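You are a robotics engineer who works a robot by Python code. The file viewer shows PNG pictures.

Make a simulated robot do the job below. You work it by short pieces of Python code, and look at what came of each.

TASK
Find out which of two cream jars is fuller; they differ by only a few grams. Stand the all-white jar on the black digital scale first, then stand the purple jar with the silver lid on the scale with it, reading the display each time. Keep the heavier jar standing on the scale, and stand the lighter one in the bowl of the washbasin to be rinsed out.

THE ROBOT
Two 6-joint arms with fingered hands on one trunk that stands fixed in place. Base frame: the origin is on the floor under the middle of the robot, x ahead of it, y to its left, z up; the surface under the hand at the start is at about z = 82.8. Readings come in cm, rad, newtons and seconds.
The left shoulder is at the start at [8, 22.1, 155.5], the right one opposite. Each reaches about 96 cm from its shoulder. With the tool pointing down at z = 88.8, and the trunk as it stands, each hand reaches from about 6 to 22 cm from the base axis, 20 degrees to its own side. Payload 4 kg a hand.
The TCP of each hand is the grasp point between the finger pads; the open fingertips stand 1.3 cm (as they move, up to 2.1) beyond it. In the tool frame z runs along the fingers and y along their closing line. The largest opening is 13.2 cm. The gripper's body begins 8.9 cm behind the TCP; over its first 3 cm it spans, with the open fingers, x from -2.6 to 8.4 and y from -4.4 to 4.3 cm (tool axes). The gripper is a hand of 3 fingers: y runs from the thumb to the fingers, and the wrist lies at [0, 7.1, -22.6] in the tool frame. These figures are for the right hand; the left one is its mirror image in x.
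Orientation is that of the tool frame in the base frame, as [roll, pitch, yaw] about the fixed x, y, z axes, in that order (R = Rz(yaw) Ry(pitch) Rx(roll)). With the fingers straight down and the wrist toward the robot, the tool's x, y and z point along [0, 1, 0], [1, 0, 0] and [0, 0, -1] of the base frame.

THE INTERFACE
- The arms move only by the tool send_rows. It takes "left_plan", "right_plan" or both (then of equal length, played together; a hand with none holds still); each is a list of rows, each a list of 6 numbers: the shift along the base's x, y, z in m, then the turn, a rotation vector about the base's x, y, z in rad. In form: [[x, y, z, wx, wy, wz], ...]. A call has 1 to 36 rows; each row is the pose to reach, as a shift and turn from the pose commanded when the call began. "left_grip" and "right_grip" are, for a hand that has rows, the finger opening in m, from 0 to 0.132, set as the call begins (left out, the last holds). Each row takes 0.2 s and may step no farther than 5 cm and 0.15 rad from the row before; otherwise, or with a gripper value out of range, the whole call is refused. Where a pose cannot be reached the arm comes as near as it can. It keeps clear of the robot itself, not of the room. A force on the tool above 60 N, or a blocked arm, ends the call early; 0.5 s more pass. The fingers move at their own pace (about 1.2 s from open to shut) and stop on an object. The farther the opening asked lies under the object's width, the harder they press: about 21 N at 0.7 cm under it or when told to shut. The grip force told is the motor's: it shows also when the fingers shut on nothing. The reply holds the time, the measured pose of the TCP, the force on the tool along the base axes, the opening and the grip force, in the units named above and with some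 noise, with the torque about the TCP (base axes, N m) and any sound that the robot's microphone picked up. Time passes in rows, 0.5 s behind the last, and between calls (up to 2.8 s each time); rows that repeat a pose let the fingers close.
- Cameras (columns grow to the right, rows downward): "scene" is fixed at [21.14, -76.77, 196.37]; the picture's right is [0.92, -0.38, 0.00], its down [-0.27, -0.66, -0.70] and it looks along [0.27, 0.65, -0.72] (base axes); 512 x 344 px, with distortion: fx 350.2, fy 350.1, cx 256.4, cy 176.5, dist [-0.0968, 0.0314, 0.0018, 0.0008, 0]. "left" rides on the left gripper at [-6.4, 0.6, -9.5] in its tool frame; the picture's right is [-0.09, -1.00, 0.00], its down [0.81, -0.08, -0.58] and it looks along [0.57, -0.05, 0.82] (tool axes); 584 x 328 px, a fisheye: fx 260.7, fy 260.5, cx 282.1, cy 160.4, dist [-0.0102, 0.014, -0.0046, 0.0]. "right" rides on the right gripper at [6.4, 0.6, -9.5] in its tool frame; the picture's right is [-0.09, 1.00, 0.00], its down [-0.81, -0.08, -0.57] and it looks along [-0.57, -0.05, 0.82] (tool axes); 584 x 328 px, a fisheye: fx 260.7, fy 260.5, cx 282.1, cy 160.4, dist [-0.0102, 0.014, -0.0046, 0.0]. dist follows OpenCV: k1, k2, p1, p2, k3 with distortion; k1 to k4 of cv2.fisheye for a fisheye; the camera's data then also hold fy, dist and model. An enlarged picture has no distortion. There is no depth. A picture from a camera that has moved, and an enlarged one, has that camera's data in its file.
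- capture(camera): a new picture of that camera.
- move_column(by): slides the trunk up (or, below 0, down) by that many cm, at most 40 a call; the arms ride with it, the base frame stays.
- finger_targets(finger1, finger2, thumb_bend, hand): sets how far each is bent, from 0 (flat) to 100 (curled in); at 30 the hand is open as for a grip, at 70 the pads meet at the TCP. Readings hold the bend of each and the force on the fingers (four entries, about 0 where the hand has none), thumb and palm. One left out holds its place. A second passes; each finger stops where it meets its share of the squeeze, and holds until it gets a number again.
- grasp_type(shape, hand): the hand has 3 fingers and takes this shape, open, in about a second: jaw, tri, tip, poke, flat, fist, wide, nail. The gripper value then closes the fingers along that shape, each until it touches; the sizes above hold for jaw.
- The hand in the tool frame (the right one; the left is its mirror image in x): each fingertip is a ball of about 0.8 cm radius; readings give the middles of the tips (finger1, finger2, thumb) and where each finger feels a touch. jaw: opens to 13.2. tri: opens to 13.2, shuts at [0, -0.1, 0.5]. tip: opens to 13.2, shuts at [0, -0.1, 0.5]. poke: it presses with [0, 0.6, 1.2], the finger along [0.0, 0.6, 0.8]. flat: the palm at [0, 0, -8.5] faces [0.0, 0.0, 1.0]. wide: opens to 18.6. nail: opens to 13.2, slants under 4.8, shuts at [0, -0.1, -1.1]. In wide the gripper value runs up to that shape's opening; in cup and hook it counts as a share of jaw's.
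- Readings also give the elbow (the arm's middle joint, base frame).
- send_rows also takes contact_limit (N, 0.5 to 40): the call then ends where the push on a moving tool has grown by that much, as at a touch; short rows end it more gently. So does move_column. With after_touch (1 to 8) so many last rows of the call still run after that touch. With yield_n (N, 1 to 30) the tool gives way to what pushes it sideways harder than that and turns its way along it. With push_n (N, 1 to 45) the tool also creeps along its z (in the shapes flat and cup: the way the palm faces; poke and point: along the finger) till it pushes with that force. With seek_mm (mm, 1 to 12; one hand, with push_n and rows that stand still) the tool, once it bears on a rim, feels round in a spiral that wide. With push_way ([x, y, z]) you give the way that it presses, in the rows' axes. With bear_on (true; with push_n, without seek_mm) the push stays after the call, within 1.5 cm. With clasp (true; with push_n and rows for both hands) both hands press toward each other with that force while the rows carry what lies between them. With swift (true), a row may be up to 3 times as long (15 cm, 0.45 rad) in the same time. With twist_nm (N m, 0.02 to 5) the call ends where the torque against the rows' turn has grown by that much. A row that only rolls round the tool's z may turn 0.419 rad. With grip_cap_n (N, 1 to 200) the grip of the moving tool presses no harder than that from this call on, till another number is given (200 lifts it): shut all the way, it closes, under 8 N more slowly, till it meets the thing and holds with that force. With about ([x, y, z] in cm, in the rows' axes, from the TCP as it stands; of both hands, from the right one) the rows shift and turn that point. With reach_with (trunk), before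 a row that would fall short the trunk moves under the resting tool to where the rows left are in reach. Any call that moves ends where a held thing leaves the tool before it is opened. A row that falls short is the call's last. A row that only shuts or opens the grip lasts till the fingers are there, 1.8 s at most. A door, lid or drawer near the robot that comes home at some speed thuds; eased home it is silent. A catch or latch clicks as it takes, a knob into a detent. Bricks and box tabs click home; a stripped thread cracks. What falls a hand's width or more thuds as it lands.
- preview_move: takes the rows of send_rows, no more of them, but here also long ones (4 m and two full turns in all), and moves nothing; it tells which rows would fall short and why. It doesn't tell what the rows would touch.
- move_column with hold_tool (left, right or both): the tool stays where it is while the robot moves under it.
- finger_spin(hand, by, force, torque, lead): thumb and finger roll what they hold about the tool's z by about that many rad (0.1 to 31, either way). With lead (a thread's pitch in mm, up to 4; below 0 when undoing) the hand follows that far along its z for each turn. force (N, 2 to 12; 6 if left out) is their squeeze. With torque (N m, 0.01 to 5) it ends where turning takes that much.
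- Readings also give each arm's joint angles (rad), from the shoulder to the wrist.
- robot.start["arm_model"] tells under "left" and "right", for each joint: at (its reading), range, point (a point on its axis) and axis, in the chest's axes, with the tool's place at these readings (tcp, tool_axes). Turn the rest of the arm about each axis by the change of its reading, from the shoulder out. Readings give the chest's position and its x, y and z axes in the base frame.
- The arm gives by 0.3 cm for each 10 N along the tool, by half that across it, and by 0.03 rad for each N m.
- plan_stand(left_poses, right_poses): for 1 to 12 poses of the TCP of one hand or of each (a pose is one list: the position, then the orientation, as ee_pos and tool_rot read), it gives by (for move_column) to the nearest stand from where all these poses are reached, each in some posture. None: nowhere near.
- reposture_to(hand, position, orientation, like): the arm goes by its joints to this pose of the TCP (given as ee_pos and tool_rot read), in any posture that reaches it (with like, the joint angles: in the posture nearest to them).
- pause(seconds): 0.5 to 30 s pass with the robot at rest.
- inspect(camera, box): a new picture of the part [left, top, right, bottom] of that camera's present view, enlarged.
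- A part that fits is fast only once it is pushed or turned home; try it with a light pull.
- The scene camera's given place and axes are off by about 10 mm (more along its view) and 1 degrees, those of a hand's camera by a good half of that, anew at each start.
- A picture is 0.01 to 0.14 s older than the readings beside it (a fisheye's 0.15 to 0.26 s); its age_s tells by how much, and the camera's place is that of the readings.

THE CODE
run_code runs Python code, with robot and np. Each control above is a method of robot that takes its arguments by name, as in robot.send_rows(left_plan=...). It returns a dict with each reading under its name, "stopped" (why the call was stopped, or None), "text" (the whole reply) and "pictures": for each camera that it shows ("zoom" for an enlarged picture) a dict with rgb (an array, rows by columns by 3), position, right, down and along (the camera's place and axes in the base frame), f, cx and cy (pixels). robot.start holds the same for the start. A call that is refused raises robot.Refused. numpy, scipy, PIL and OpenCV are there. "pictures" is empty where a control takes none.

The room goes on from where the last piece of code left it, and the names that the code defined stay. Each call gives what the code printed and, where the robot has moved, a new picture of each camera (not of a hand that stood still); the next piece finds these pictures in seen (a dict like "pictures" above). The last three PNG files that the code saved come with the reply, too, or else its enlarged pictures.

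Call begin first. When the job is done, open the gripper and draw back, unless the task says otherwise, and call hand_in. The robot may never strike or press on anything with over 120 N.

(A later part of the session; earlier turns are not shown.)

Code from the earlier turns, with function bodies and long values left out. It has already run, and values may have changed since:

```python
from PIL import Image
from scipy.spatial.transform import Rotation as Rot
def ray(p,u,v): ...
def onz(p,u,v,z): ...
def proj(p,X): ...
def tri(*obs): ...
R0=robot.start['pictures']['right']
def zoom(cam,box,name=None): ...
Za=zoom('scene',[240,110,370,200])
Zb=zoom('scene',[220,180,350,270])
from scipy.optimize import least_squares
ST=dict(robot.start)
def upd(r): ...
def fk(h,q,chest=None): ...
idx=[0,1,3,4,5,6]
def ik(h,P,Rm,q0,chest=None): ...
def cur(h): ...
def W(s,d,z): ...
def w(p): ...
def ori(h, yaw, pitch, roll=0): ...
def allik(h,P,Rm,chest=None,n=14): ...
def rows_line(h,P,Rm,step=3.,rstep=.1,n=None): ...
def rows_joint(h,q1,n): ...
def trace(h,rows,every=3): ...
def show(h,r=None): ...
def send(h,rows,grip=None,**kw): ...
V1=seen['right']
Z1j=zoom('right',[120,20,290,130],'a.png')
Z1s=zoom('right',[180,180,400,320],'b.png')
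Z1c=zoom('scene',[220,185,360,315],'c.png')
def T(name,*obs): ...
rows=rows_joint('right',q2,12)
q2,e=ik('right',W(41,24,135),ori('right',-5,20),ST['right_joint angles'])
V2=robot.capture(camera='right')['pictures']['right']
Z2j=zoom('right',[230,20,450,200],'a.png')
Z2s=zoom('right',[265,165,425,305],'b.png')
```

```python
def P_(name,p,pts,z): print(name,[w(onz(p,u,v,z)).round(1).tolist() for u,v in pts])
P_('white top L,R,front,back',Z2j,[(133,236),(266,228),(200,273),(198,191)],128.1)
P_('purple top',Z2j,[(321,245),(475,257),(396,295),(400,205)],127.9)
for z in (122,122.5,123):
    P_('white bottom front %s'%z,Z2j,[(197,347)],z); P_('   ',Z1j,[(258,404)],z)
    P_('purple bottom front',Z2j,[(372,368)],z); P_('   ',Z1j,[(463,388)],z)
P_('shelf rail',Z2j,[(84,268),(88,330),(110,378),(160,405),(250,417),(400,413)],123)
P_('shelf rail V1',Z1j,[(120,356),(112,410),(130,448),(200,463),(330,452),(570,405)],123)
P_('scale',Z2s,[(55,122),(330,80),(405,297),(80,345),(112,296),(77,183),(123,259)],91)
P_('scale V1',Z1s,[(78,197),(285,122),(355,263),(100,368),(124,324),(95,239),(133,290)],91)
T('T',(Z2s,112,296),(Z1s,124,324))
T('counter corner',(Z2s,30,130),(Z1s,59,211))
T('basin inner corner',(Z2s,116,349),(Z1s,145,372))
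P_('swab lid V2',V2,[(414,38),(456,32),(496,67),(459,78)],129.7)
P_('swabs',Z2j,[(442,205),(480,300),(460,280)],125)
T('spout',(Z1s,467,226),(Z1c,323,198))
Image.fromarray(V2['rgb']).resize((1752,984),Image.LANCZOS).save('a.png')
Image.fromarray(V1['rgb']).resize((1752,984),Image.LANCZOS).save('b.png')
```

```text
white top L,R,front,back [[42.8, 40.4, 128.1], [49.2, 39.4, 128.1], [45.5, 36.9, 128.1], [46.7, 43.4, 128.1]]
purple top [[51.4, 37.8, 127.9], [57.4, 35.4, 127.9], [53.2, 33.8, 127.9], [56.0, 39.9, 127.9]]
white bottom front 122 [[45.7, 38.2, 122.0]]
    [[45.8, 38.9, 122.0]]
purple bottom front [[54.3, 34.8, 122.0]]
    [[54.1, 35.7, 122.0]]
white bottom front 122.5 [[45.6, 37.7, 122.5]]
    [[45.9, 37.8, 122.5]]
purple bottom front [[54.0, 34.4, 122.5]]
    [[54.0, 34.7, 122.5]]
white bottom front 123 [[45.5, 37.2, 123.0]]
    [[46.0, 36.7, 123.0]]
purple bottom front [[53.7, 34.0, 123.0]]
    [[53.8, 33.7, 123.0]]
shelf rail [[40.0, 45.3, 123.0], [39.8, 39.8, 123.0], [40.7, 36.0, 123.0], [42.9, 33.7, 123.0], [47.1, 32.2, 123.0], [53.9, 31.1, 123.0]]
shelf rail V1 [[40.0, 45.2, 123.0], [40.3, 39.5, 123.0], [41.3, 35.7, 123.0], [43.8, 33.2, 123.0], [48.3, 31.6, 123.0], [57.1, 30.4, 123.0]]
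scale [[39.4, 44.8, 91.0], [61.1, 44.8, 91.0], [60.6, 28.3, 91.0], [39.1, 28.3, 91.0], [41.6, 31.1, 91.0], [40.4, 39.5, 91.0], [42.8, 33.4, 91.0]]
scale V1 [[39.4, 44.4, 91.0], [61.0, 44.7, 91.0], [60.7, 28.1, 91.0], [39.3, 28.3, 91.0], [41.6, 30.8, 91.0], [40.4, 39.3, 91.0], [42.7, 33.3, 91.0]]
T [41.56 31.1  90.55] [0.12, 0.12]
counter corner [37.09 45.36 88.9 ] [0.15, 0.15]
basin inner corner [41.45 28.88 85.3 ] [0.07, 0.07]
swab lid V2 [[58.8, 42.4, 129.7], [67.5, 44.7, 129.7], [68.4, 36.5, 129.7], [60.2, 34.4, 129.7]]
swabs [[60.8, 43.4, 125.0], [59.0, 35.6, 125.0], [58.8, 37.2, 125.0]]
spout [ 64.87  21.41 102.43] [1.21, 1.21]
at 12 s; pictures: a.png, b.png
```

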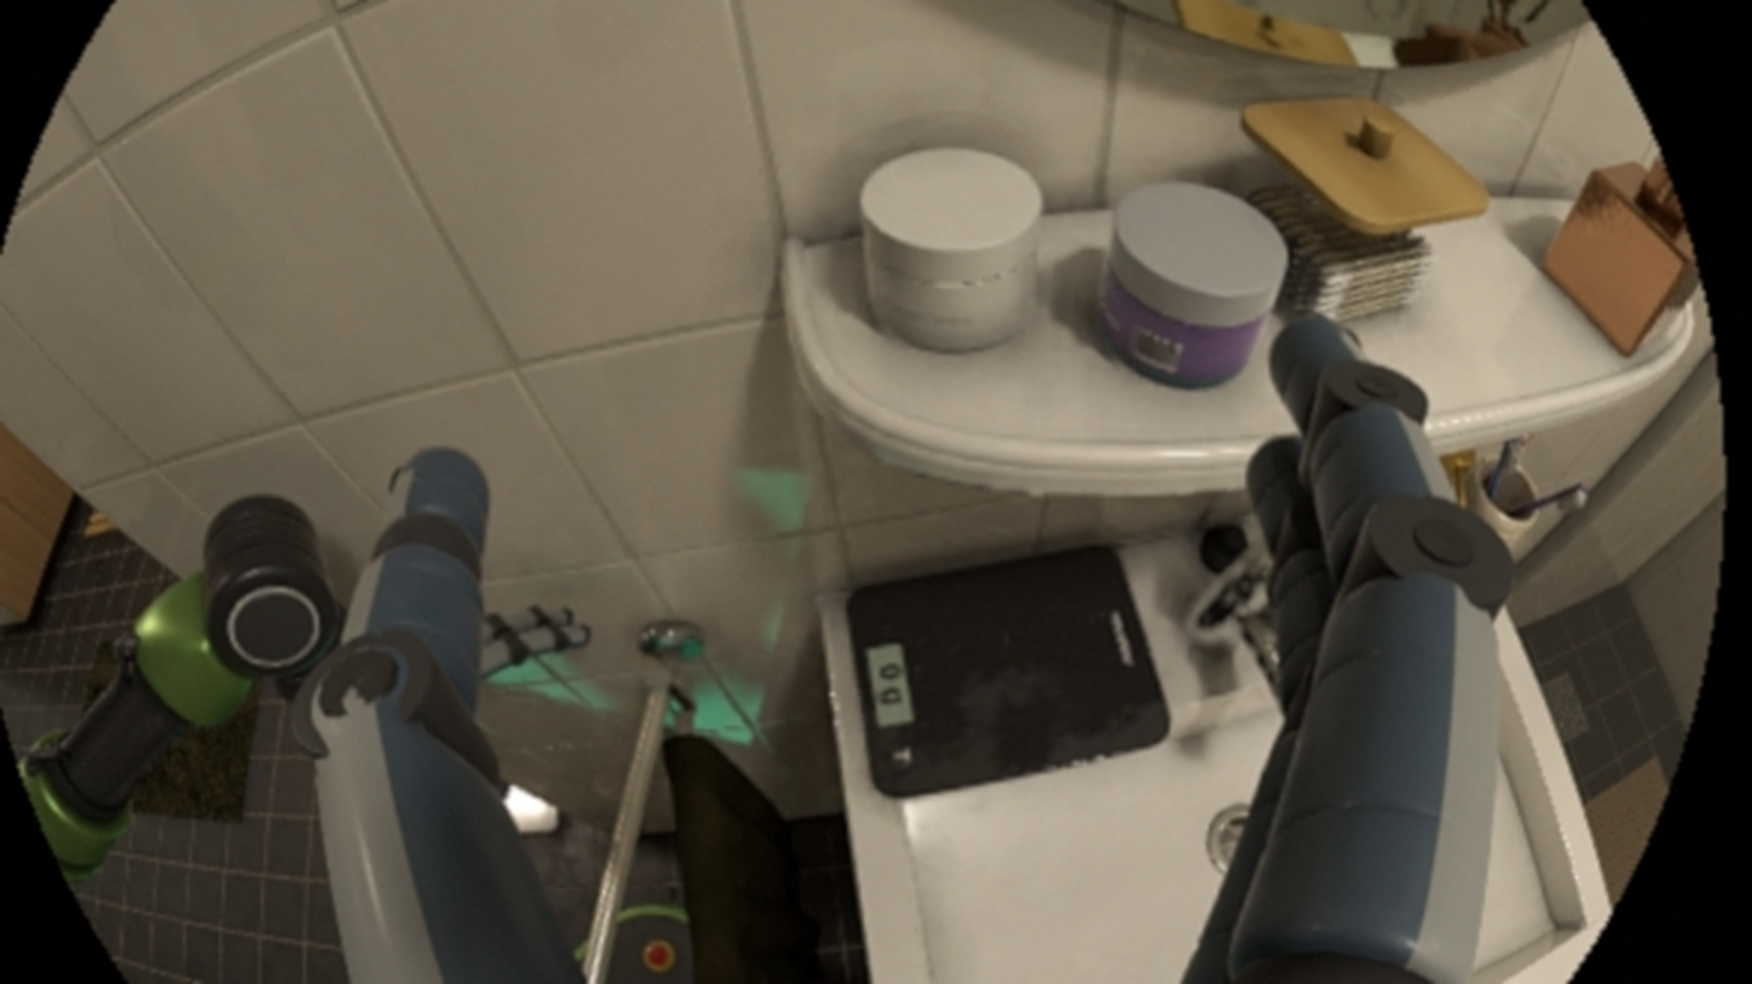

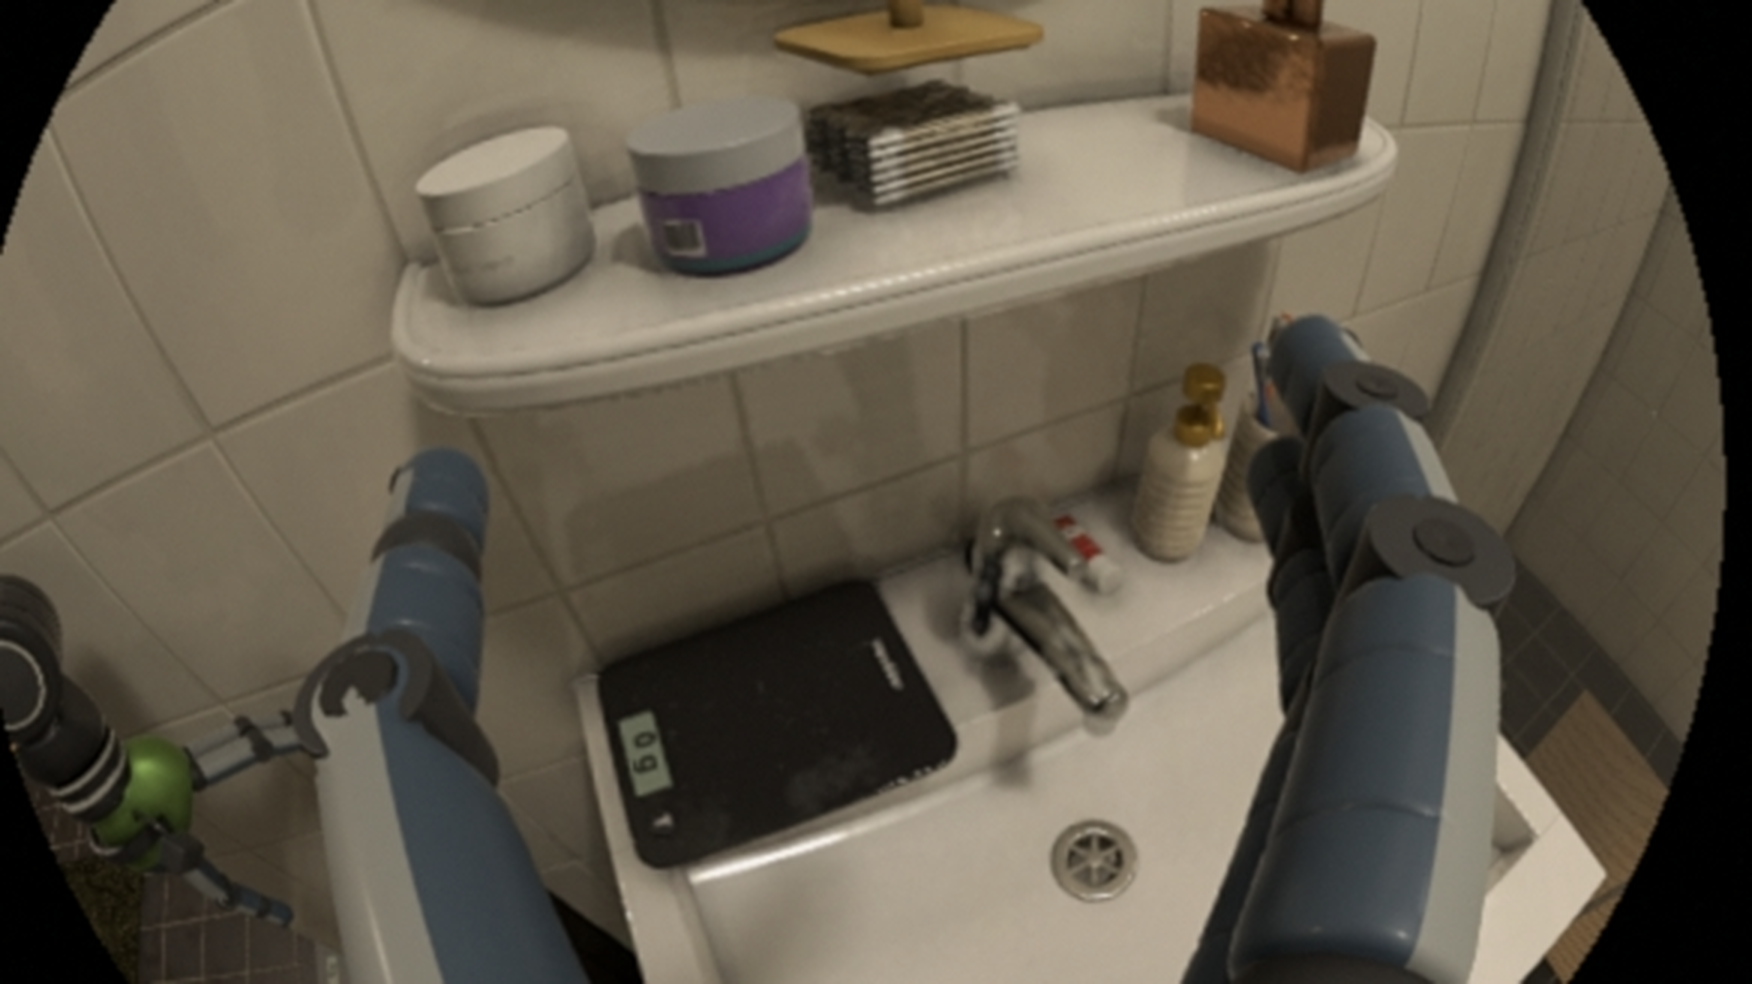

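```python
from PIL import ImageDraw
def tipsW(h='right'):
    p,R=cur(h); return [p+R@np.array(t) for t in ST[h+'_fingertips']]
def sphere_outline(p,C,r,n=40):
    d=C-p['position']; L=np.linalg.norm(d); d=d/L; a=np.cross(d,[0.3,0.2,1]); a/=np.linalg.norm(a); b=np.cross(d,a)
    rr=r*np.sqrt(1-(r/L)**2); C2=C-d*r*r/L
    return [tuple(proj(p,C2+rr*(np.cos(t)*a+np.sin(t)*b))) for t in np.linspace(0,2*np.pi,n)]
def overlay(p,name,spheres=(),lines=(),sc=1):
    im=Image.fromarray(p['rgb']); im=im.resize((im.width*sc,im.height*sc),Image.LANCZOS); d=ImageDraw.Draw(im)
    f=lambda L:[((x+.5)*sc-.5,(y+.5)*sc-.5) for x,y in L]
    for C,r in spheres: d.line(f(sphere_outline(p,C,r)),fill=(255,0,0))
    for L in lines: d.line(f([proj(p,X) for X in L]),fill=(0,255,0))
    if name: im.save(name)
    return im
r=send('right',[[0]*6]*4,grip=7.6)
print(ST['right_fingertips'],ST['right_bend'])
F1=zoom('right',[170,70,430,270])
overlay(F1,'a.png',[(t,.8) for t in tipsW()],sc=2)
Zs=zoom('scene',[180,120,290,200],'b.png')
```

```text
right stopped: None sdz [ 40.96  23.98 134.78] yaw -5.0 pitch 19.9 ytilt -0.2 F [-0.4, 0.2, 0.7] w 7.64 gf 0.0 q [0.354, -0.012, 0.0, 2.491, 1.56, -1.897, 1.11] chest z 155.55 t 14.3
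[[1.21, 4.61, 0.55], [-1.18, 4.52, 0.46], [-0.07, -4.66, 0.41]] [47.0, 47.0, 47.0]
at 14 s; pictures: scene, right, a.png, b.png
```

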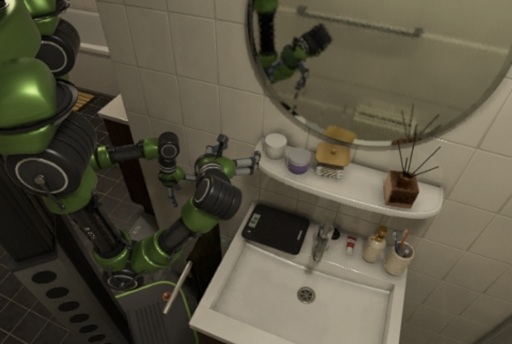

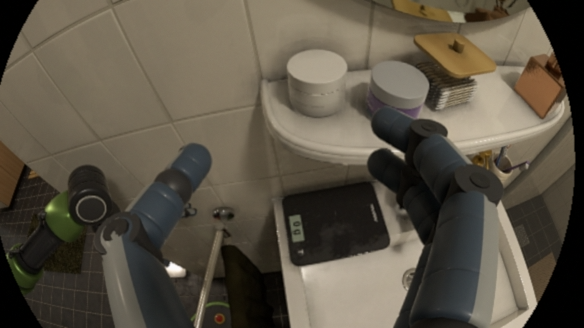

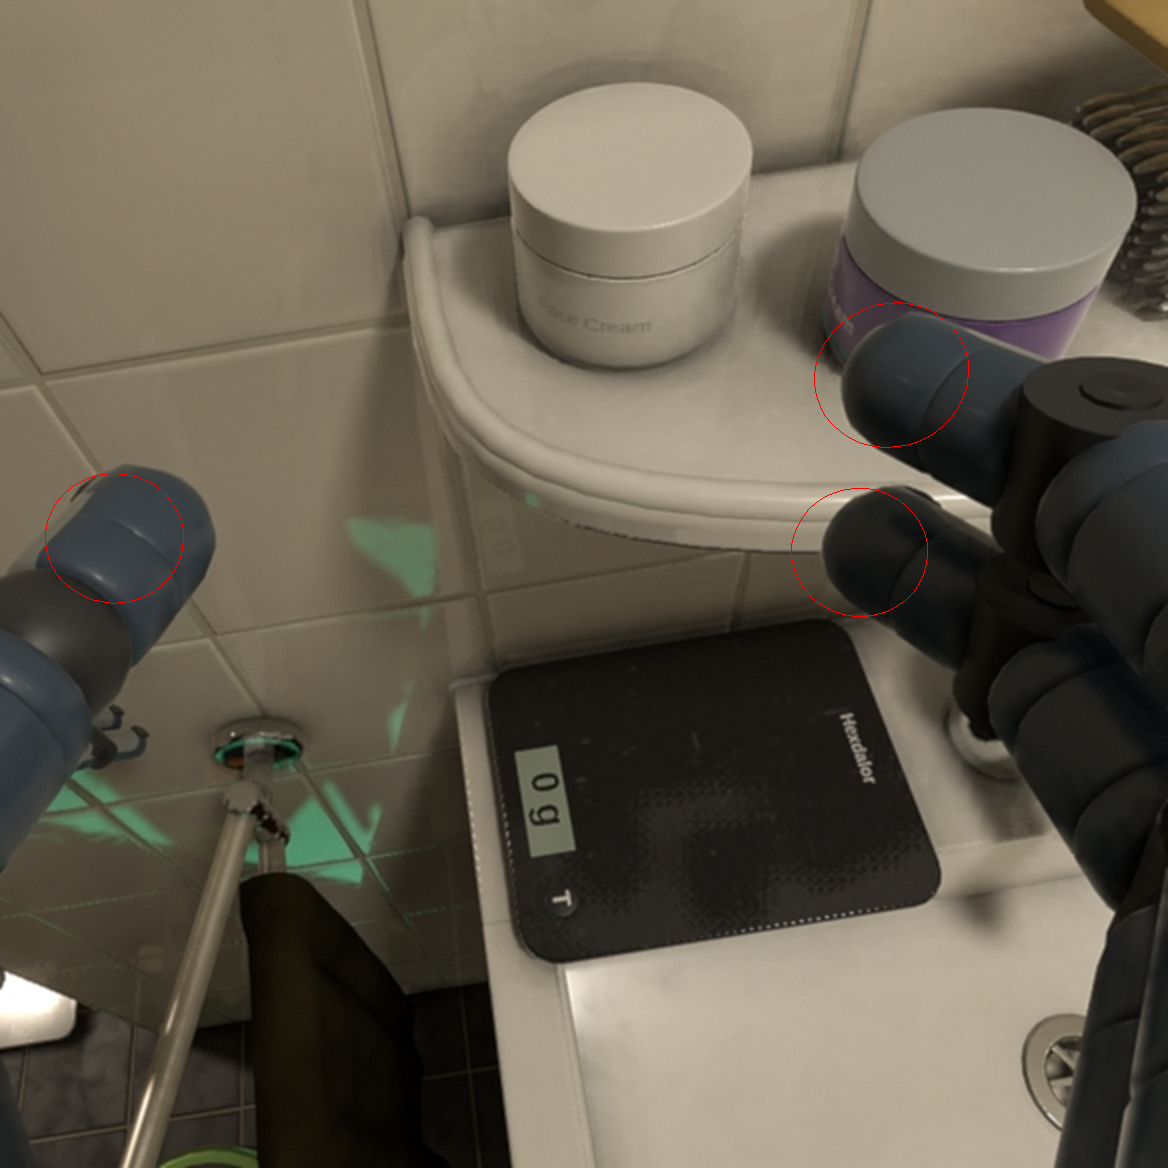

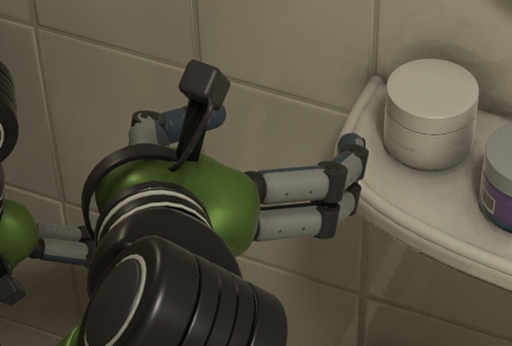

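```python
def totool(p,h='right',pose=None):
    P,R=cur(h) if pose is None else pose
    q=dict(p); q['position']=R.T@(p['position']-P)
    for k in('right','down','along'): q[k]=R.T@p[k]
    return q
def onx(p,u,v,x):
    o,d=ray(p,u,v); return o+d*(x-o[0])/d[0]
G76=robot.capture(camera='right')['pictures']['right']
Gt=totool(G76); print(Gt['position'],Gt['right'],Gt['along'])
for x in(2.2,2.4):
    print('open PIP',onx(Gt,483,179,x),'DIP',onx(Gt,459,129,x),'7.6 DIP',onx(Gt,430,128,x))
for x in(1.0,1.2,1.4): print('thumb disc',onx(Gt,118,227,x))
print('thumb DIP',onx(Gt,173,184,0))
overlay(G76,'a.png',[(t,.8) for t in tipsW()],sc=3)
```

```text
[ 6.56  0.58 -9.58] [-0.09  1.    0.  ] [-0.57 -0.05  0.82]
open PIP [ 2.2   5.96 -5.05] DIP [ 2.2   6.87 -2.19] 7.6 DIP [ 2.2   5.59 -2.02]
open PIP [ 2.4   5.71 -5.26] DIP [ 2.4   6.58 -2.53] 7.6 DIP [ 2.4   5.36 -2.37]
thumb disc [ 1.   -5.52 -4.83]
thumb disc [ 1.2 -5.3 -5. ]
thumb disc [ 1.4  -5.08 -5.17]
thumb DIP [ 0.   -4.86 -1.4 ]
at 14 s; pictures: a.png
```

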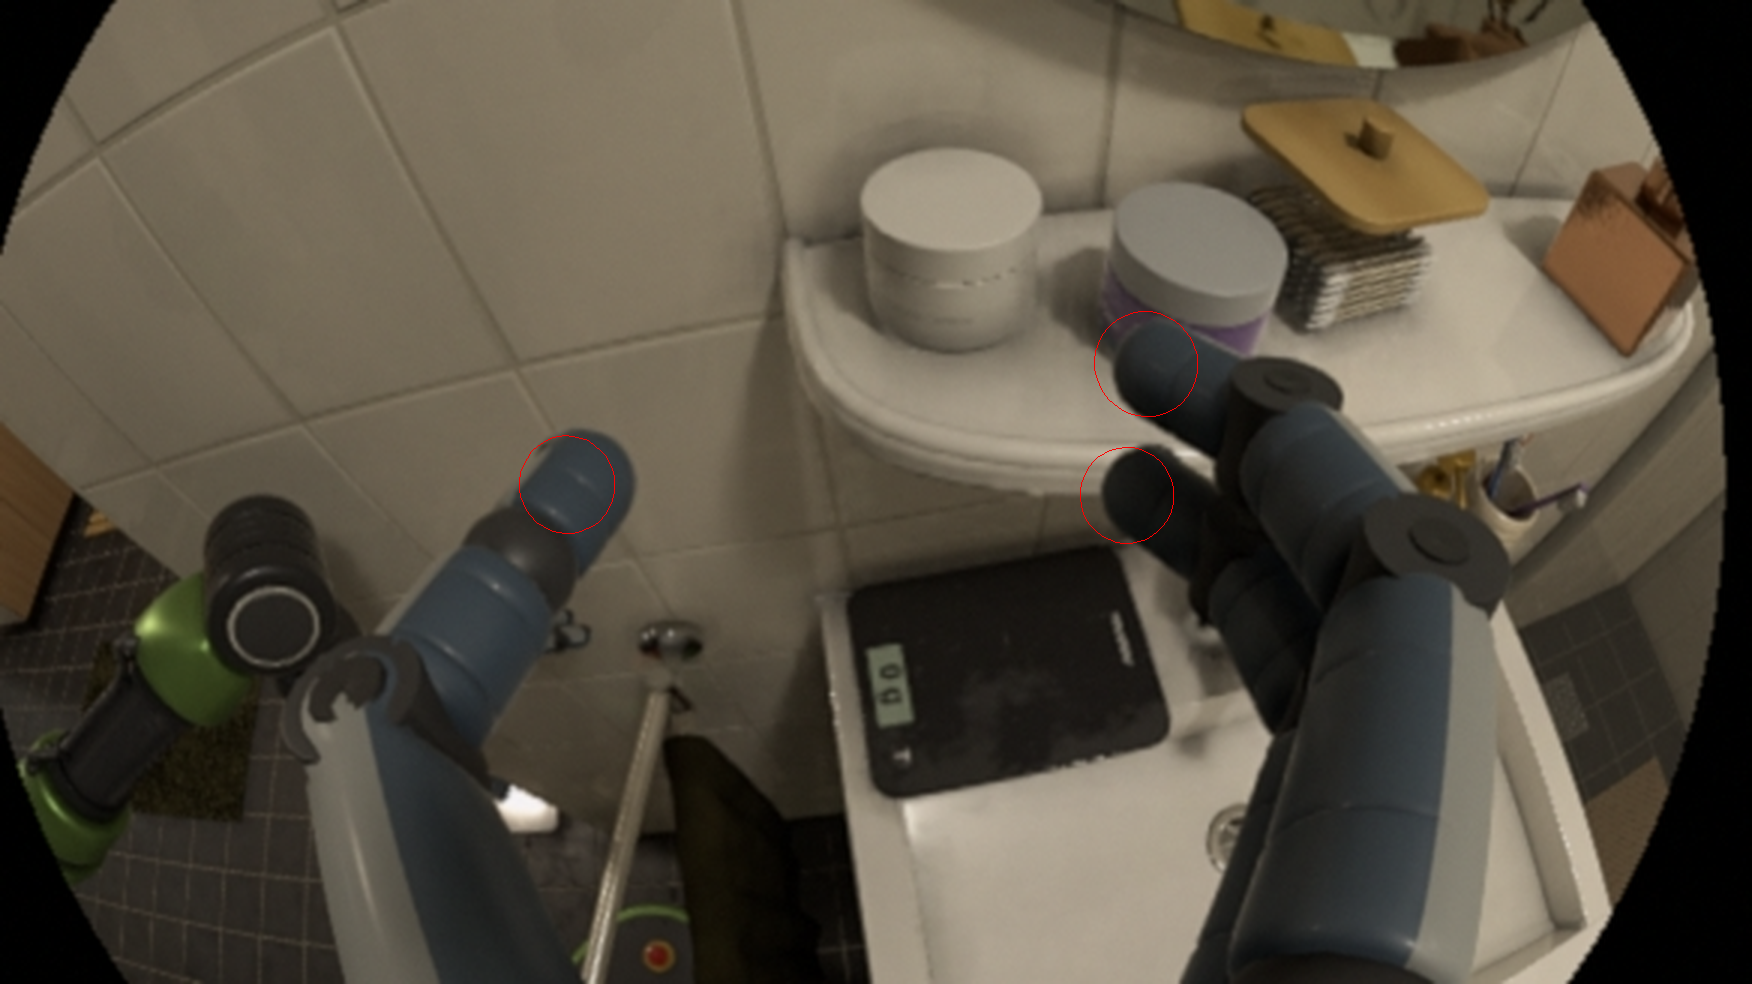

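```python
def hand_pts(op):
    dy=(op-7.6)/2; S=[]
    for x,sg in((1.2,1),(-1.2,1),(0,-1)):
        J=[np.array([x,sg*(4.6+dy),.5]),np.array([x,sg*(5.3+.45*dy),-2.]),np.array([x,sg*5.7,-5.05]),np.array([x,sg*3.2,-10])]; rr=[.8,.95,1.1,1.15]
        for i in range(3):
            for t in np.linspace(0,1,6): S.append(np.r_[J[i]*(1-t)+J[i+1]*t,rr[i]*(1-t)+rr[i+1]*t])
    S.append([0,0,-12,4.4]); S.append([7,.6,-10,2]); S.append([0,7.1,-22.6,6])
    return np.array(S)
def sd_cyl(X,c,r,z0,z1):
    a=np.hypot(X[:,0]-c[0],X[:,1]-c[1])-r; b=np.maximum(z0-X[:,2],X[:,2]-z1)
    return np.hypot(np.maximum(a,0),np.maximum(b,0))+np.minimum(np.maximum(a,b),0)
def sd_box(X,c,half,a=0):
    Y=(X-np.array(c))@Rot.from_euler('z',a,degrees=True).as_matrix(); q=np.abs(Y)-np.array(half)
    return np.linalg.norm(np.maximum(q,0),axis=1)+np.minimum(q.max(1),0)
WJ=np.array([46.0,40.1]); PJ=np.array([54.4,36.7])
OB={'white':lambda X:sd_cyl(X,WJ,3.25,122.6,128.1),'purple':lambda X:sd_cyl(X,PJ,3.3,122.6,127.9),
 'box':lambda X:sd_box(X,[63.8,39.5,126.2],[4.7,4.4,3.6],11),'shelf':lambda X:sd_box(X,[68,37.8,121.8],[29,7.8,1.1]),
 'wall':lambda X:45.3-X[:,1],'mirror':lambda X:sd_box(X,[68,44.5,165],[32,1.5,32])}
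def clear(P,Rm,op,obs):
    H=hand_pts(op); X=w(H[:,:3]@Rm.T+P); return {k:round(float((OB[k](X)-H[:,3]).min()),2) for k in obs}
qref=np.array(ST['right_joint angles'])
for pitch in(35,45,55):
  for yaw in(-15,-25,-35,-45):
    Rm=ori('right',yaw,pitch); P=W(*WJ,125.6)-.5*Rm[:,2]
    q,e=ik('right',P,Rm,qref); print('white',yaw,pitch,clear(P,Rm,7.4,['purple','shelf','wall','mirror']),q[idx],'%.1f'%e)
for pitch in(35,45,55):
  for yaw in(10,-20,-45,-60,-75):
    Rm=ori('right',yaw,pitch); P=W(*PJ,125.6)-.5*Rm[:,2]
    q,e=ik('right',P,Rm,qref); print('purple',yaw,pitch,clear(P,Rm,7.5,['box','shelf','wall','mirror']),q[idx],'%.1f'%e)
```

```text
white -15 35 {'purple': -0.49, 'shelf': 0.92, 'wall': 3.24, 'mirror': 5.49} [-0.04  0.2   2.07  1.03 -1.65  1.18] 0.0
white -25 35 {'purple': -0.03, 'shelf': 0.92, 'wall': 2.5, 'mirror': 5.13} [-0.11  0.15  2.14  0.88 -1.51  1.3 ] 0.0
white -35 35 {'purple': 0.4, 'shelf': 0.92, 'wall': 1.82, 'mirror': 4.29} [-0.2   0.12  2.19  0.68 -1.38  1.44] 0.0
white -45 35 {'purple': 0.68, 'shelf': 0.92, 'wall': 1.22, 'mirror': 3.6} [-0.29  0.1   2.21  0.46 -1.28  1.62] 0.0
white -15 45 {'purple': -0.41, 'shelf': 1.05, 'wall': 3.24, 'mirror': 3.45} [-0.07  0.31  2.03  0.98 -1.79  1.35] 0.0
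white -25 45 {'purple': -0.14, 'shelf': 1.05, 'wall': 2.5, 'mirror': 3.4} [-0.13  0.26  2.1   0.84 -1.68  1.47] 0.0
white -35 45 {'purple': 0.29, 'shelf': 1.05, 'wall': 1.82, 'mirror': 3.27} [-0.2   0.23  2.15  0.67 -1.57  1.6 ] 0.0
white -45 45 {'purple': 0.59, 'shelf': 1.05, 'wall': 1.22, 'mirror': 2.62} [-0.27  0.21  2.17  0.48 -1.48  1.75] 0.0
white -15 55 {'purple': -0.29, 'shelf': 1.21, 'wall': 3.24, 'mirror': 1.33} [-0.1   0.41  1.96  0.95 -1.93  1.49] 0.0
white -25 55 {'purple': -0.22, 'shelf': 1.21, 'wall': 2.5, 'mirror': 1.42} [-0.14  0.37  2.02  0.83 -1.83  1.61] 0.0
white -35 55 {'purple': 0.11, 'shelf': 1.21, 'wall': 1.82, 'mirror': 1.48} [-0.19  0.34  2.07  0.69 -1.73  1.74] 0.0
white -45 55 {'purple': 0.51, 'shelf': 1.21, 'wall': 1.22, 'mirror': 1.53} [-0.25  0.32  2.1   0.53 -1.65  1.87] 0.0
purple 10 35 {'box': -1.46, 'shelf': 0.92, 'wall': 6.33, 'mirror': 7.22} [ 0.19  0.44  1.67  1.32 -2.01  0.81] 3.0
purple -20 35 {'box': 0.01, 'shelf': 0.92, 'wall': 6.24, 'mirror': 7.8} [ 0.13  0.26  1.99  1.08 -1.69  1.12] 0.0
purple -45 35 {'box': 1.15, 'shelf': 0.92, 'wall': 4.58, 'mirror': 5.82} [-0.05  0.15  2.15  0.66 -1.36  1.45] 0.0
purple -60 35 {'box': 2.2, 'shelf': 0.92, 'wall': 3.86, 'mirror': 4.47} [-0.19  0.13  2.16  0.32 -1.22  1.73] 0.0
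purple -75 35 {'box': 3.39, 'shelf': 0.92, 'wall': 3.08, 'mirror': 3.41} [-0.33  0.17  2.11 -0.06 -1.17  2.05] 0.0
purple 10 45 {'box': -1.36, 'shelf': 1.05, 'wall': 6.17, 'mirror': 6.63} [ 0.13  0.47  1.68  1.22 -2.01  0.93] 5.4
purple -20 45 {'box': -0.08, 'shelf': 1.05, 'wall': 6.24, 'mirror': 6.83} [ 0.1   0.36  1.95  1.03 -1.83  1.29] 0.0
purple -45 45 {'box': 1.01, 'shelf': 1.05, 'wall': 4.58, 'mirror': 5.03} [-0.05  0.26  2.1   0.66 -1.55  1.61] 0.0
purple -60 45 {'box': 2.04, 'shelf': 1.05, 'wall': 3.86, 'mirror': 3.71} [-0.16  0.24  2.13  0.37 -1.43  1.84] 0.0
purple -75 45 {'box': 3.23, 'shelf': 1.05, 'wall': 3.01, 'mirror': 2.61} [-0.28  0.26  2.1   0.05 -1.36  2.1 ] 0.0
purple 10 55 {'box': -1.37, 'shelf': 1.21, 'wall': 6.04, 'mirror': 4.48} [ 0.08  0.5   1.65  1.11 -2.01  1.02] 8.1
purple -20 55 {'box': -0.18, 'shelf': 1.21, 'wall': 6.24, 'mirror': 4.78} [ 0.07  0.46  1.88  0.99 -1.95  1.43] 0.0
purple -45 55 {'box': 0.9, 'shelf': 1.21, 'wall': 4.58, 'mirror': 4.25} [-0.04  0.37  2.03  0.67 -1.71  1.74] 0.0
purple -60 55 {'box': 1.9, 'shelf': 1.21, 'wall': 3.8, 'mirror': 3.01} [-0.13  0.35  2.06  0.43 -1.6   1.95] 0.0
purple -75 55 {'box': 3.1, 'shelf': 1.21, 'wall': 2.82, 'mirror': 1.93} [-0.22  0.35  2.05  0.16 -1.52  2.17] 0.0
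at 14 s; pictures: none, as the robot has not moved
```

```python
pose1=None
Rw=ori('right',-47,40); Pw=W(*WJ,125.6)-.5*Rw[:,2]
poseF1=cur('right')
rows=rows_line('right',Pw-11*Rw[:,2],Rw,rstep=.07); trace('right',rows)
p0,Ra=cur('right')
for r_ in rows[::2]: print(clear(p0+100*np.array(r_[:3]),Rot.from_rotvec(r_[3:]).as_matrix()@Ra,7.6,OB.keys()))
```

```text
0 e0.00 [ 0.3  -0.02  2.51  1.47 -1.85  1.15] tcp [ 40.85  24.82 134.63] wr [ 44.82   3.   142.83] el [ 23.87  -8.32 118.  ]
3 e0.24 [ 0.13 -0.03  2.57  1.19 -1.71  1.31] tcp [ 40.49  27.35 134.18] wr [ 41.13   5.98 143.95] el [ 23.43  -8.03 117.98]
4 e0.59 [ 0.06 -0.02  2.57  1.1  -1.67  1.38] tcp [ 40.38  28.19 134.04] wr [ 40.19   7.3  144.24] el [ 23.64  -7.61 118.02]
5 e0.80 [-0.   -0.    2.57  0.99 -1.64  1.45] tcp [ 40.26  29.04 133.89] wr [ 39.1    8.66 144.62] el [ 23.88  -7.06 118.07]
6 e0.84 [-0.08  0.01  2.57  0.88 -1.62  1.52] tcp [ 40.14  29.88 133.74] wr [ 37.86  10.04 145.08] el [ 24.12  -6.37 118.14]
7 e0.68 [-0.15  0.03  2.57  0.76 -1.61  1.6 ] tcp [ 40.03  30.72 133.59] wr [ 36.49  11.37 145.6 ] el [ 24.31  -5.56 118.23]
8 e0.31 [-0.22  0.06  2.57  0.64 -1.6   1.68] tcp [ 39.91  31.56 133.44] wr [ 35.04  12.58 146.16] el [ 24.42  -4.68 118.35]
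9 e0.00 [-0.29  0.08  2.56  0.53 -1.61  1.76] tcp [ 39.79  32.41 133.29] wr [ 33.75  13.86 146.66] el [ 24.52  -3.65 118.51]
11 e0.00 [-0.4   0.15  2.5   0.33 -1.63  1.89] tcp [ 39.56  34.09 132.99] wr [ 31.73  17.14 147.49] el [ 24.73  -0.95 119.08]
{'white': 12.91, 'purple': 12.48, 'box': 17.31, 'shelf': 11.1, 'wall': 18.54, 'mirror': 16.24}
{'white': 11.8, 'purple': 11.77, 'box': 16.8, 'shelf': 10.29, 'wall': 16.33, 'mirror': 14.03}
{'white': 10.71, 'purple': 11.17, 'box': 16.43, 'shelf': 9.56, 'wall': 14.14, 'mirror': 11.84}
{'white': 9.64, 'purple': 10.6, 'box': 16.21, 'shelf': 8.94, 'wall': 11.98, 'mirror': 9.68}
{'white': 8.51, 'purple': 10.09, 'box': 16.14, 'shelf': 8.46, 'wall': 9.86, 'mirror': 7.56}
{'white': 7.46, 'purple': 9.74, 'box': 16.24, 'shelf': 8.15, 'wall': 7.8, 'mirror': 5.5}
at 14 s; pictures: none, as the robot has not moved
```

```python
def check(h,rows,op,obs=None):
    p0,Ra=cur(h); obs=obs or list(OB.keys()); m={k:99 for k in obs}
    for r_ in rows:
        c=clear(p0+100*np.array(r_[:3]),Rot.from_rotvec(r_[3:]).as_matrix()@Ra,op,obs)
        for k in c: m[k]=min(m[k],c[k])
    print('min clearance',m); return min(m.values())
q,e=ik('right',Pw-9*Rw[:,2],Rw,ST['right_joint angles']); print(q,e)
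rows=rows_joint('right',q,14)
if check('right',rows,7.6)>2:
    send('right',rows); upd(robot.pause(seconds=0.6))
    V3=robot.capture(camera='right')['pictures']['right']; pose3=cur('right')
    Z3=zoom('right',[190,30,450,260],'a.png')
```

```text
[-0.38  0.14  0.    2.45  0.35 -1.57  1.86] 1.6374264397353963e-11
min clearance {'white': 4.48, 'purple': 6.13, 'box': 12.88, 'shelf': 5.32, 'wall': 5.58, 'mirror': 3.68}
right stopped: None sdz [ 41.08  35.35 131.28] yaw -47.1 pitch 40.2 ytilt -0.1 F [-0.1, 0.6, 0.7] w 7.64 gf 0.1 q [-0.377, 0.141, 0.0, 2.443, 0.349, -1.564, 1.857] chest z 155.58 t 18.0
at 19 s; pictures: scene, right, a.png
```

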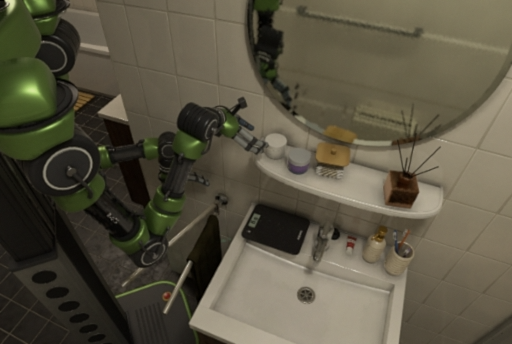

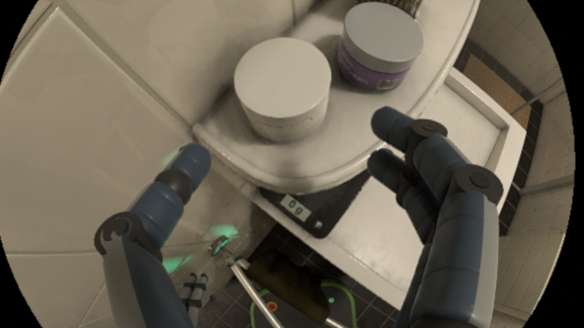

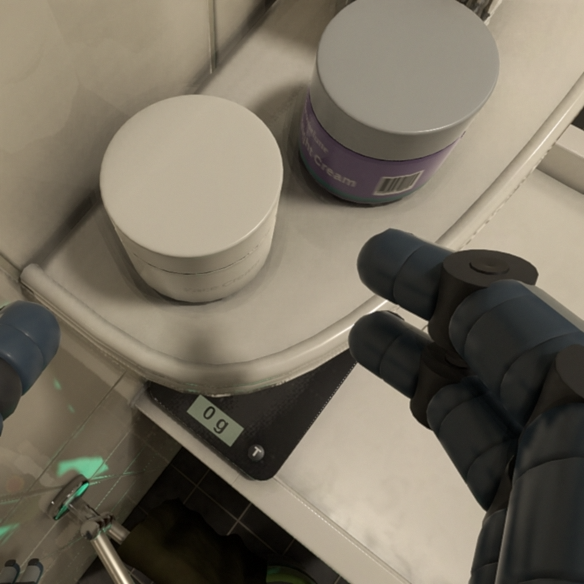

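```python
def corr(p,x):
    A=np.column_stack([p['right'],p['down'],p['along']]); U,_,Vt=np.linalg.svd(A); A=U@Vt
    q=dict(p); q['position']=p['position']+A@x[:3]; B=A@Rot.from_rotvec(x[3:6]).as_matrix()
    q['right'],q['down'],q['along']=B.T; return q
pts_obs={'bar':[(Z2j,351,341),(Z1j,409,351),(Z3,398,184)],'T':[(Z2s,112,296),(Z1s,124,324),(Z3,256,453)],
 '0':[(Z2s,100,207),(Z1s,112,254),(Z3,209,413)],'rail':[(Z2j,84,268),(Z1j,120,356),(Z3,32,271)],'hex':[(Z2s,339,181),(Z1s,297,191)],
 'drain':[(R0,335,8),(Z1s,468,363)],'wtop':[(Z1j,199,251)]}
del pts_obs['wtop']
circ={'w':[(Z3,100,177),(Z3,283,172),(Z3,193,95),(Z3,190,257),(Z2j,133,236),(Z2j,266,228),(Z2j,200,273),(Z2j,198,191),(F1,254,81),(F1,376,79),(F1,315,116),(F1,317,41.5),(Z1j,113,270),(Z1j,286,232),(Z1j,205,274)],
 'p':[(Z3,317,55),(Z3,499,62),(Z3,405,133),(Z2j,321,245),(Z2j,475,257),(Z2j,396,295),(Z2j,400,205),(F1,428,92.5),(F1,568,101.5),(F1,500,134.5),(F1,492,54),(Z1j,348,248),(Z1j,517,220),(Z1j,435,263)]}
tipl=[[1.2,4.58,.5],[-1.2,4.58,.5],[0,-4.66,.41]]; tippx=[(458,191),(444,276),(73,266)]
def res(x):
    r=list(x[:3]/.4)+list(x[3:6]/.008)
    for k,o in pts_obs.items():
        oc=[(corr(p,x),u,v) for p,u,v in o]; X,_=tri(*oc)
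        for p,u,v in oc: r+=list((proj(p,X)-[u,v])/p['f']/.004)
    for i,k in enumerate('wp'):
        c=x[6+4*i:10+4*i]
        for p,u,v in circ[k]:
            X=w(onz(corr(p,x),u,v,c[2])); r.append((np.hypot(*(X[:2]-c[:2]))-c[3])/.1)
    for t,px in zip(tipl,tippx):
        r+=list((proj(corr(F1,x),poseF1[0]+poseF1[1]@np.array(t))-px)/F1['f']/.01)
    return np.array(r)
s=least_squares(res,np.r_[np.zeros(6),46,40,128,3.25,54.4,36.7,128,3.3]); CX=s.x[:6]
print('cam',CX[:3],np.degrees(CX[3:]),'white',s.x[6:10],'purple',s.x[10:],'rms',np.sqrt(np.mean(s.fun**2)))
print(s.fun.round(1))
C=lambda p:corr(p,CX)
for k,o in pts_obs.items(): T(k,*[(C(p),u,v) for p,u,v in o])
```

```text
cam [-0.33 -0.15 -0.21] [-0.35 -0.26  0.39] white [ 45.63  39.96 128.31   3.2 ] purple [ 54.06  36.71 128.04   3.22] rms 0.44380423541396957
[-0.8 -0.4 -0.5 -0.8 -0.6  0.9 -0.6  0.2  0.3 -0.1  0.3 -0.3 -0.4  0.2
  0.1 -0.2  0.2 -0.3 -0.6 -0.2  0.6 -0.2  0.3  0.1  0.2 -0.2 -0.3  0.3
  0.1 -0.3 -0.2  0.2  0.1 -0.2  0.2 -1.2  0.6  0.4  0.4 -0.3 -0.5  0.3
 -0.2  0.1  0.4  0.5 -0.3  0.1  0.1 -0.1 -0.3  0.1 -0.2 -0.7  0.4 -0.
  0.4  0.   0.3  0.6 -0.2  0.  -1.3  0.1  0.3 -0.7  0.9 -0.2  0.3 -0.2
  0.1  0.6  0.9]
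bar [ 51.81  34.26 124.94] [0.06, 0.03, 0.03]
T [40.84 30.79 91.21] [0.1, 0.03, 0.07]
0 [40.97 37.22 91.14] [0.14, 0.11, 0.07]
rail [ 39.65  44.99 123.33] [0.03, 0.06, 0.02]
hex [58.17 36.14 91.62] [0.05, 0.05]
drain [67.52 20.31 80.  ] [0.12, 0.12]
at 19 s; pictures: none, as the robot has not moved
```

```python
WJ=np.array([45.63,39.96]); PJ=np.array([54.06,36.71])
OB.update({'white':lambda X:sd_cyl(X,WJ,3.2,122.8,128.3),'purple':lambda X:sd_cyl(X,PJ,3.22,122.8,128.05),
 'box':lambda X:sd_box(X,[63.4,39.5,126.4],[4.7,4.4,3.6],11),'shelf':lambda X:sd_box(X,[68,37.8,122.],[29,7.8,1.2]),'wall':lambda X:45.-X[:,1]})
Pw=W(*WJ,125.8)-.4*Rw[:,2]
print(clear(Pw,Rw,7.4,OB.keys()))
rows=rows_line('right',Pw-3.5*Rw[:,2],Rw,step=1); check('right',rows,7.6)
send('right',rows,contact_limit=4); upd(robot.pause(seconds=0.5))
def circle(c,r,z): return [W(c[0]+r*np.cos(t),c[1]+r*np.sin(t),z) for t in np.linspace(0,2*np.pi,50)]
Z=zoom('right',[150,20,470,300]); overlay(C(Z),'a.png',[(t,.8) for t in tipsW()],[circle(WJ,3.2,128.3),circle(PJ,3.22,128.04),circle(WJ,3.1,122.9)],sc=2)
zoom('scene',[230,110,320,185],'b.png');
```

```text
{'white': 0.5, 'purple': 0.75, 'box': 8.75, 'shelf': 0.82, 'wall': 0.9, 'mirror': 2.91}
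min clearance {'white': 1.05, 'purple': 2.85, 'box': 10.97, 'shelf': 3.07, 'wall': 2.65, 'mirror': 2.7}
right stopped: None sdz [ 43.32  37.76 128.43] yaw -47.1 pitch 40.2 ytilt -0.1 F [1.1, -0.1, 0.2] w 7.64 gf 0.1 q [-0.34, 0.14, 0.0, 2.318, 0.382, -1.454, 1.792] chest z 155.58 t 20.9
at 21 s; pictures: scene, right, a.png, b.png
```

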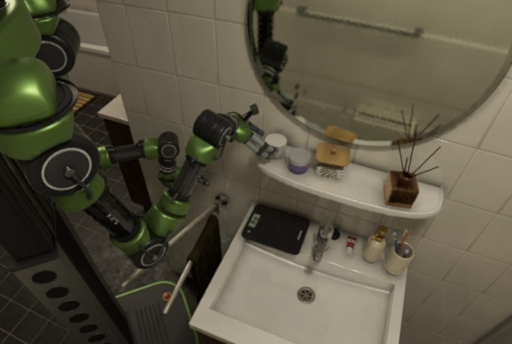

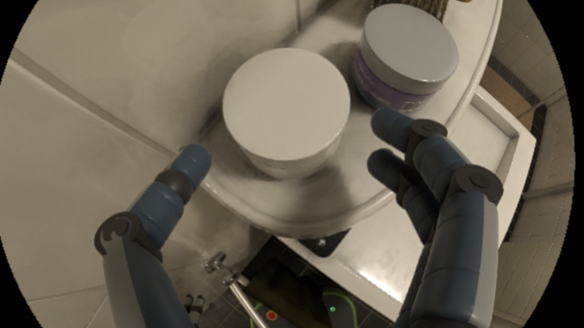

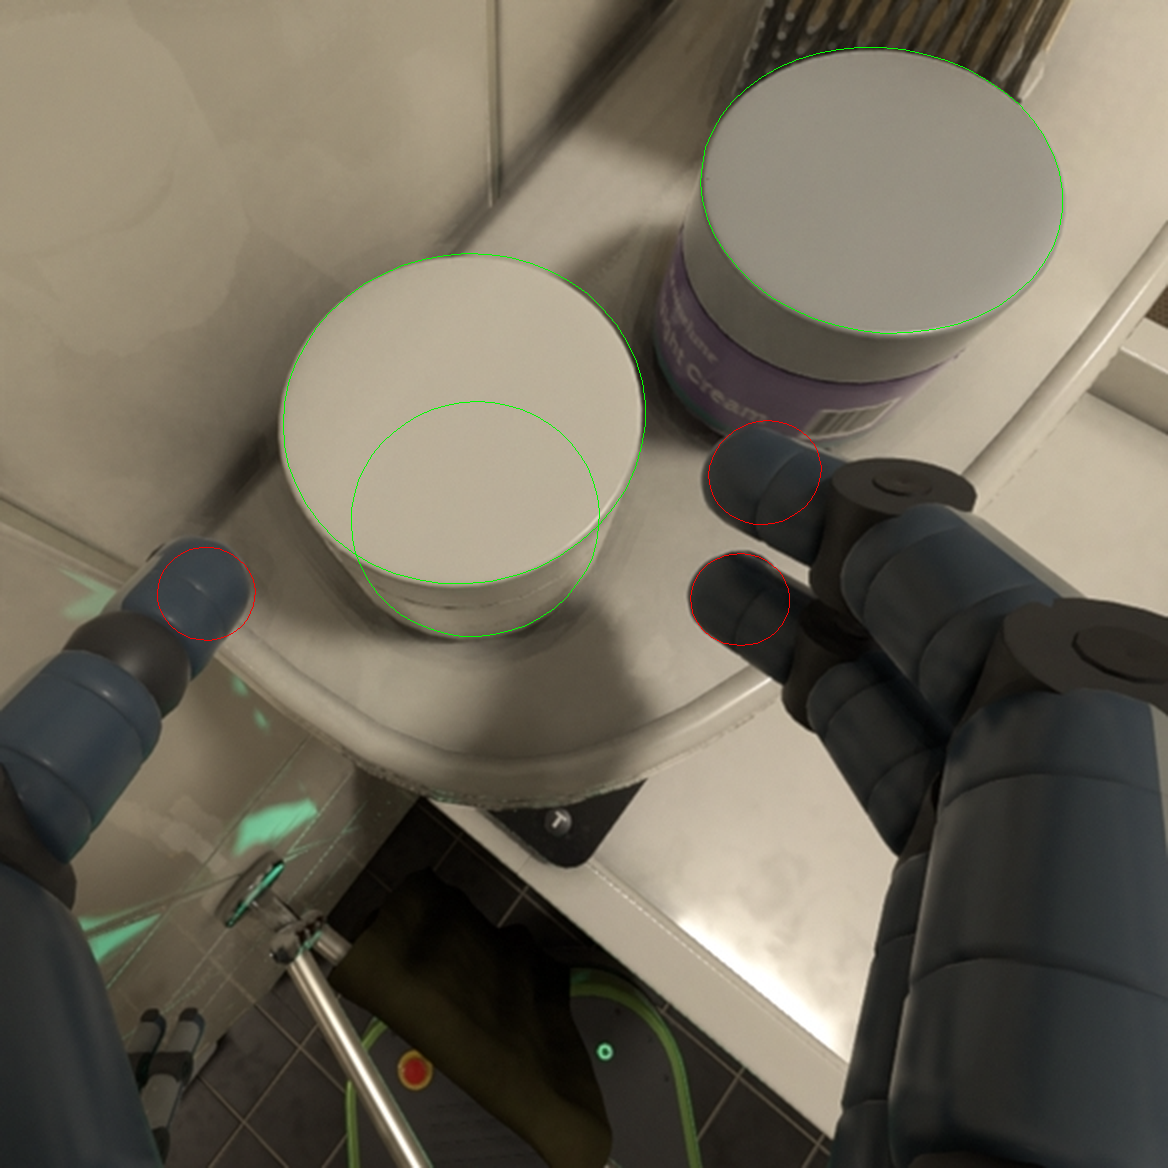

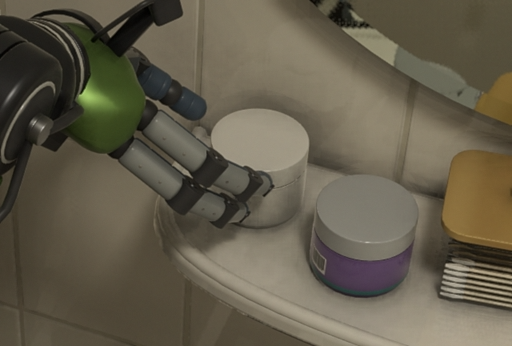

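```python
rows=rows_line('right',Pw,Rw,step=.6); check('right',rows,7.6)
send('right',rows,contact_limit=4); upd(robot.pause(seconds=0.5))
print(ST['right_finger forces'], [w(t) for t in tipsW()])
Z=zoom('right',[150,20,470,300]); overlay(C(Z),'a.png',[(t,.8) for t in tipsW()],[circle(WJ,3.2,128.3),circle(PJ,3.22,128.04)],sc=1)
zoom('scene',[230,110,320,185],'b.png');
```

```text
min clearance {'white': 0.6, 'purple': 0.68, 'box': 8.7, 'shelf': 0.82, 'wall': 0.82, 'mirror': 2.58}
right stopped: None sdz [ 45.46  39.8  126.17] yaw -46.6 pitch 40.0 ytilt -0.1 F [-0.6, 0.6, 0.0] w 7.64 gf 0.1 q [-0.309, 0.154, 0.0, 2.208, 0.422, -1.377, 1.73] chest z 155.58 t 23.4
[0.0, 0.0, 0.1, 0.0, 0.0, 0.0] [array([ 49.49,  37.25, 126.73]), array([ 48.26,  36.21, 124.96]), array([ 42.46,  43.36, 125.86])]
at 24 s; pictures: scene, right, a.png, b.png
```

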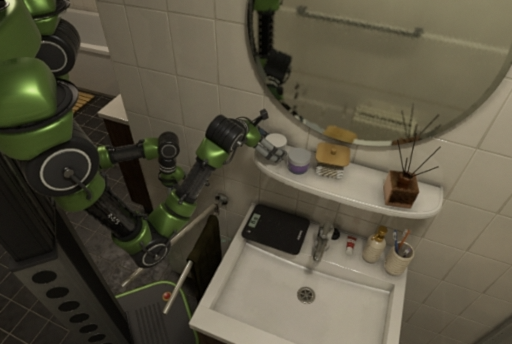

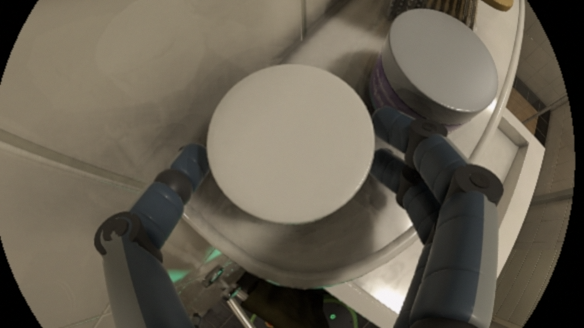

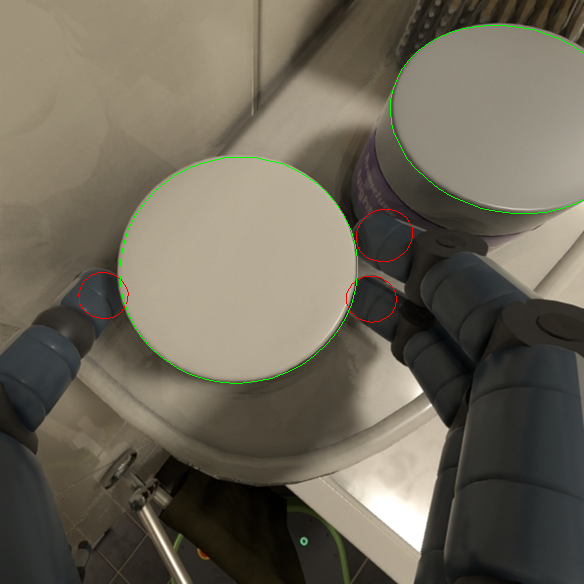

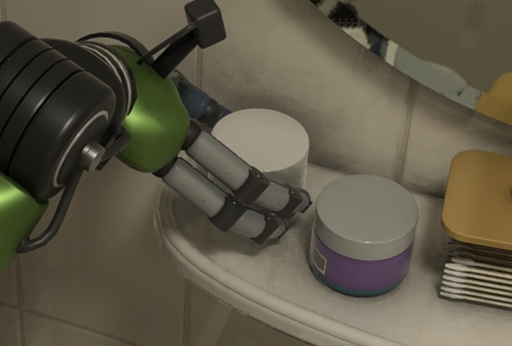

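```python
send('right',[[0,0,-.002,0,0,0],[0,0,-.004,0,0,0]],contact_limit=4)
send('right',[[0]*6]*6,grip=4.5,grip_cap_n=15)
print(ST['right_finger forces'],ST['right_fingertips'],ST['right_moment'])
gW=cur('right')
Z=zoom('right',[150,20,470,300]); overlay(C(Z),'a.png',[(t,.8) for t in tipsW()],[circle(WJ,3.2,128.3),circle(PJ,3.22,128.04)],sc=1)
zoom('scene',[230,110,320,185],'b.png');
```

```text
right stopped: None sdz [ 45.48  39.89 125.86] yaw -46.7 pitch 40.0 ytilt -0.0 F [0.5, 0.0, 0.5] w 7.64 gf 0.0 q [-0.309, 0.15, 0.0, 2.201, 0.424, -1.368, 1.724] chest z 155.58 t 24.7
right stopped: None sdz [ 45.49  39.9  125.84] yaw -46.7 pitch 40.0 ytilt -0.0 F [-0.2, 0.5, 0.1] w 5.73 gf 15.1 q [-0.309, 0.15, 0.0, 2.201, 0.424, -1.368, 1.724] chest z 155.58 t 26.6
   > right_touch: [[1.12, 3.1, 0.37], [-1.26, 3.22, 0.54], [0.0, -3.12, 0.42]]
[6.9, 7.3, 0.1, 0.0, 14.2, 0.0] [[1.19, 3.53, 0.47], [-1.17, 3.72, 0.47], [-0.02, -3.77, 0.3]] [-0.02, 0.02, 0.0]
at 27 s; pictures: scene, right, a.png, b.png
```

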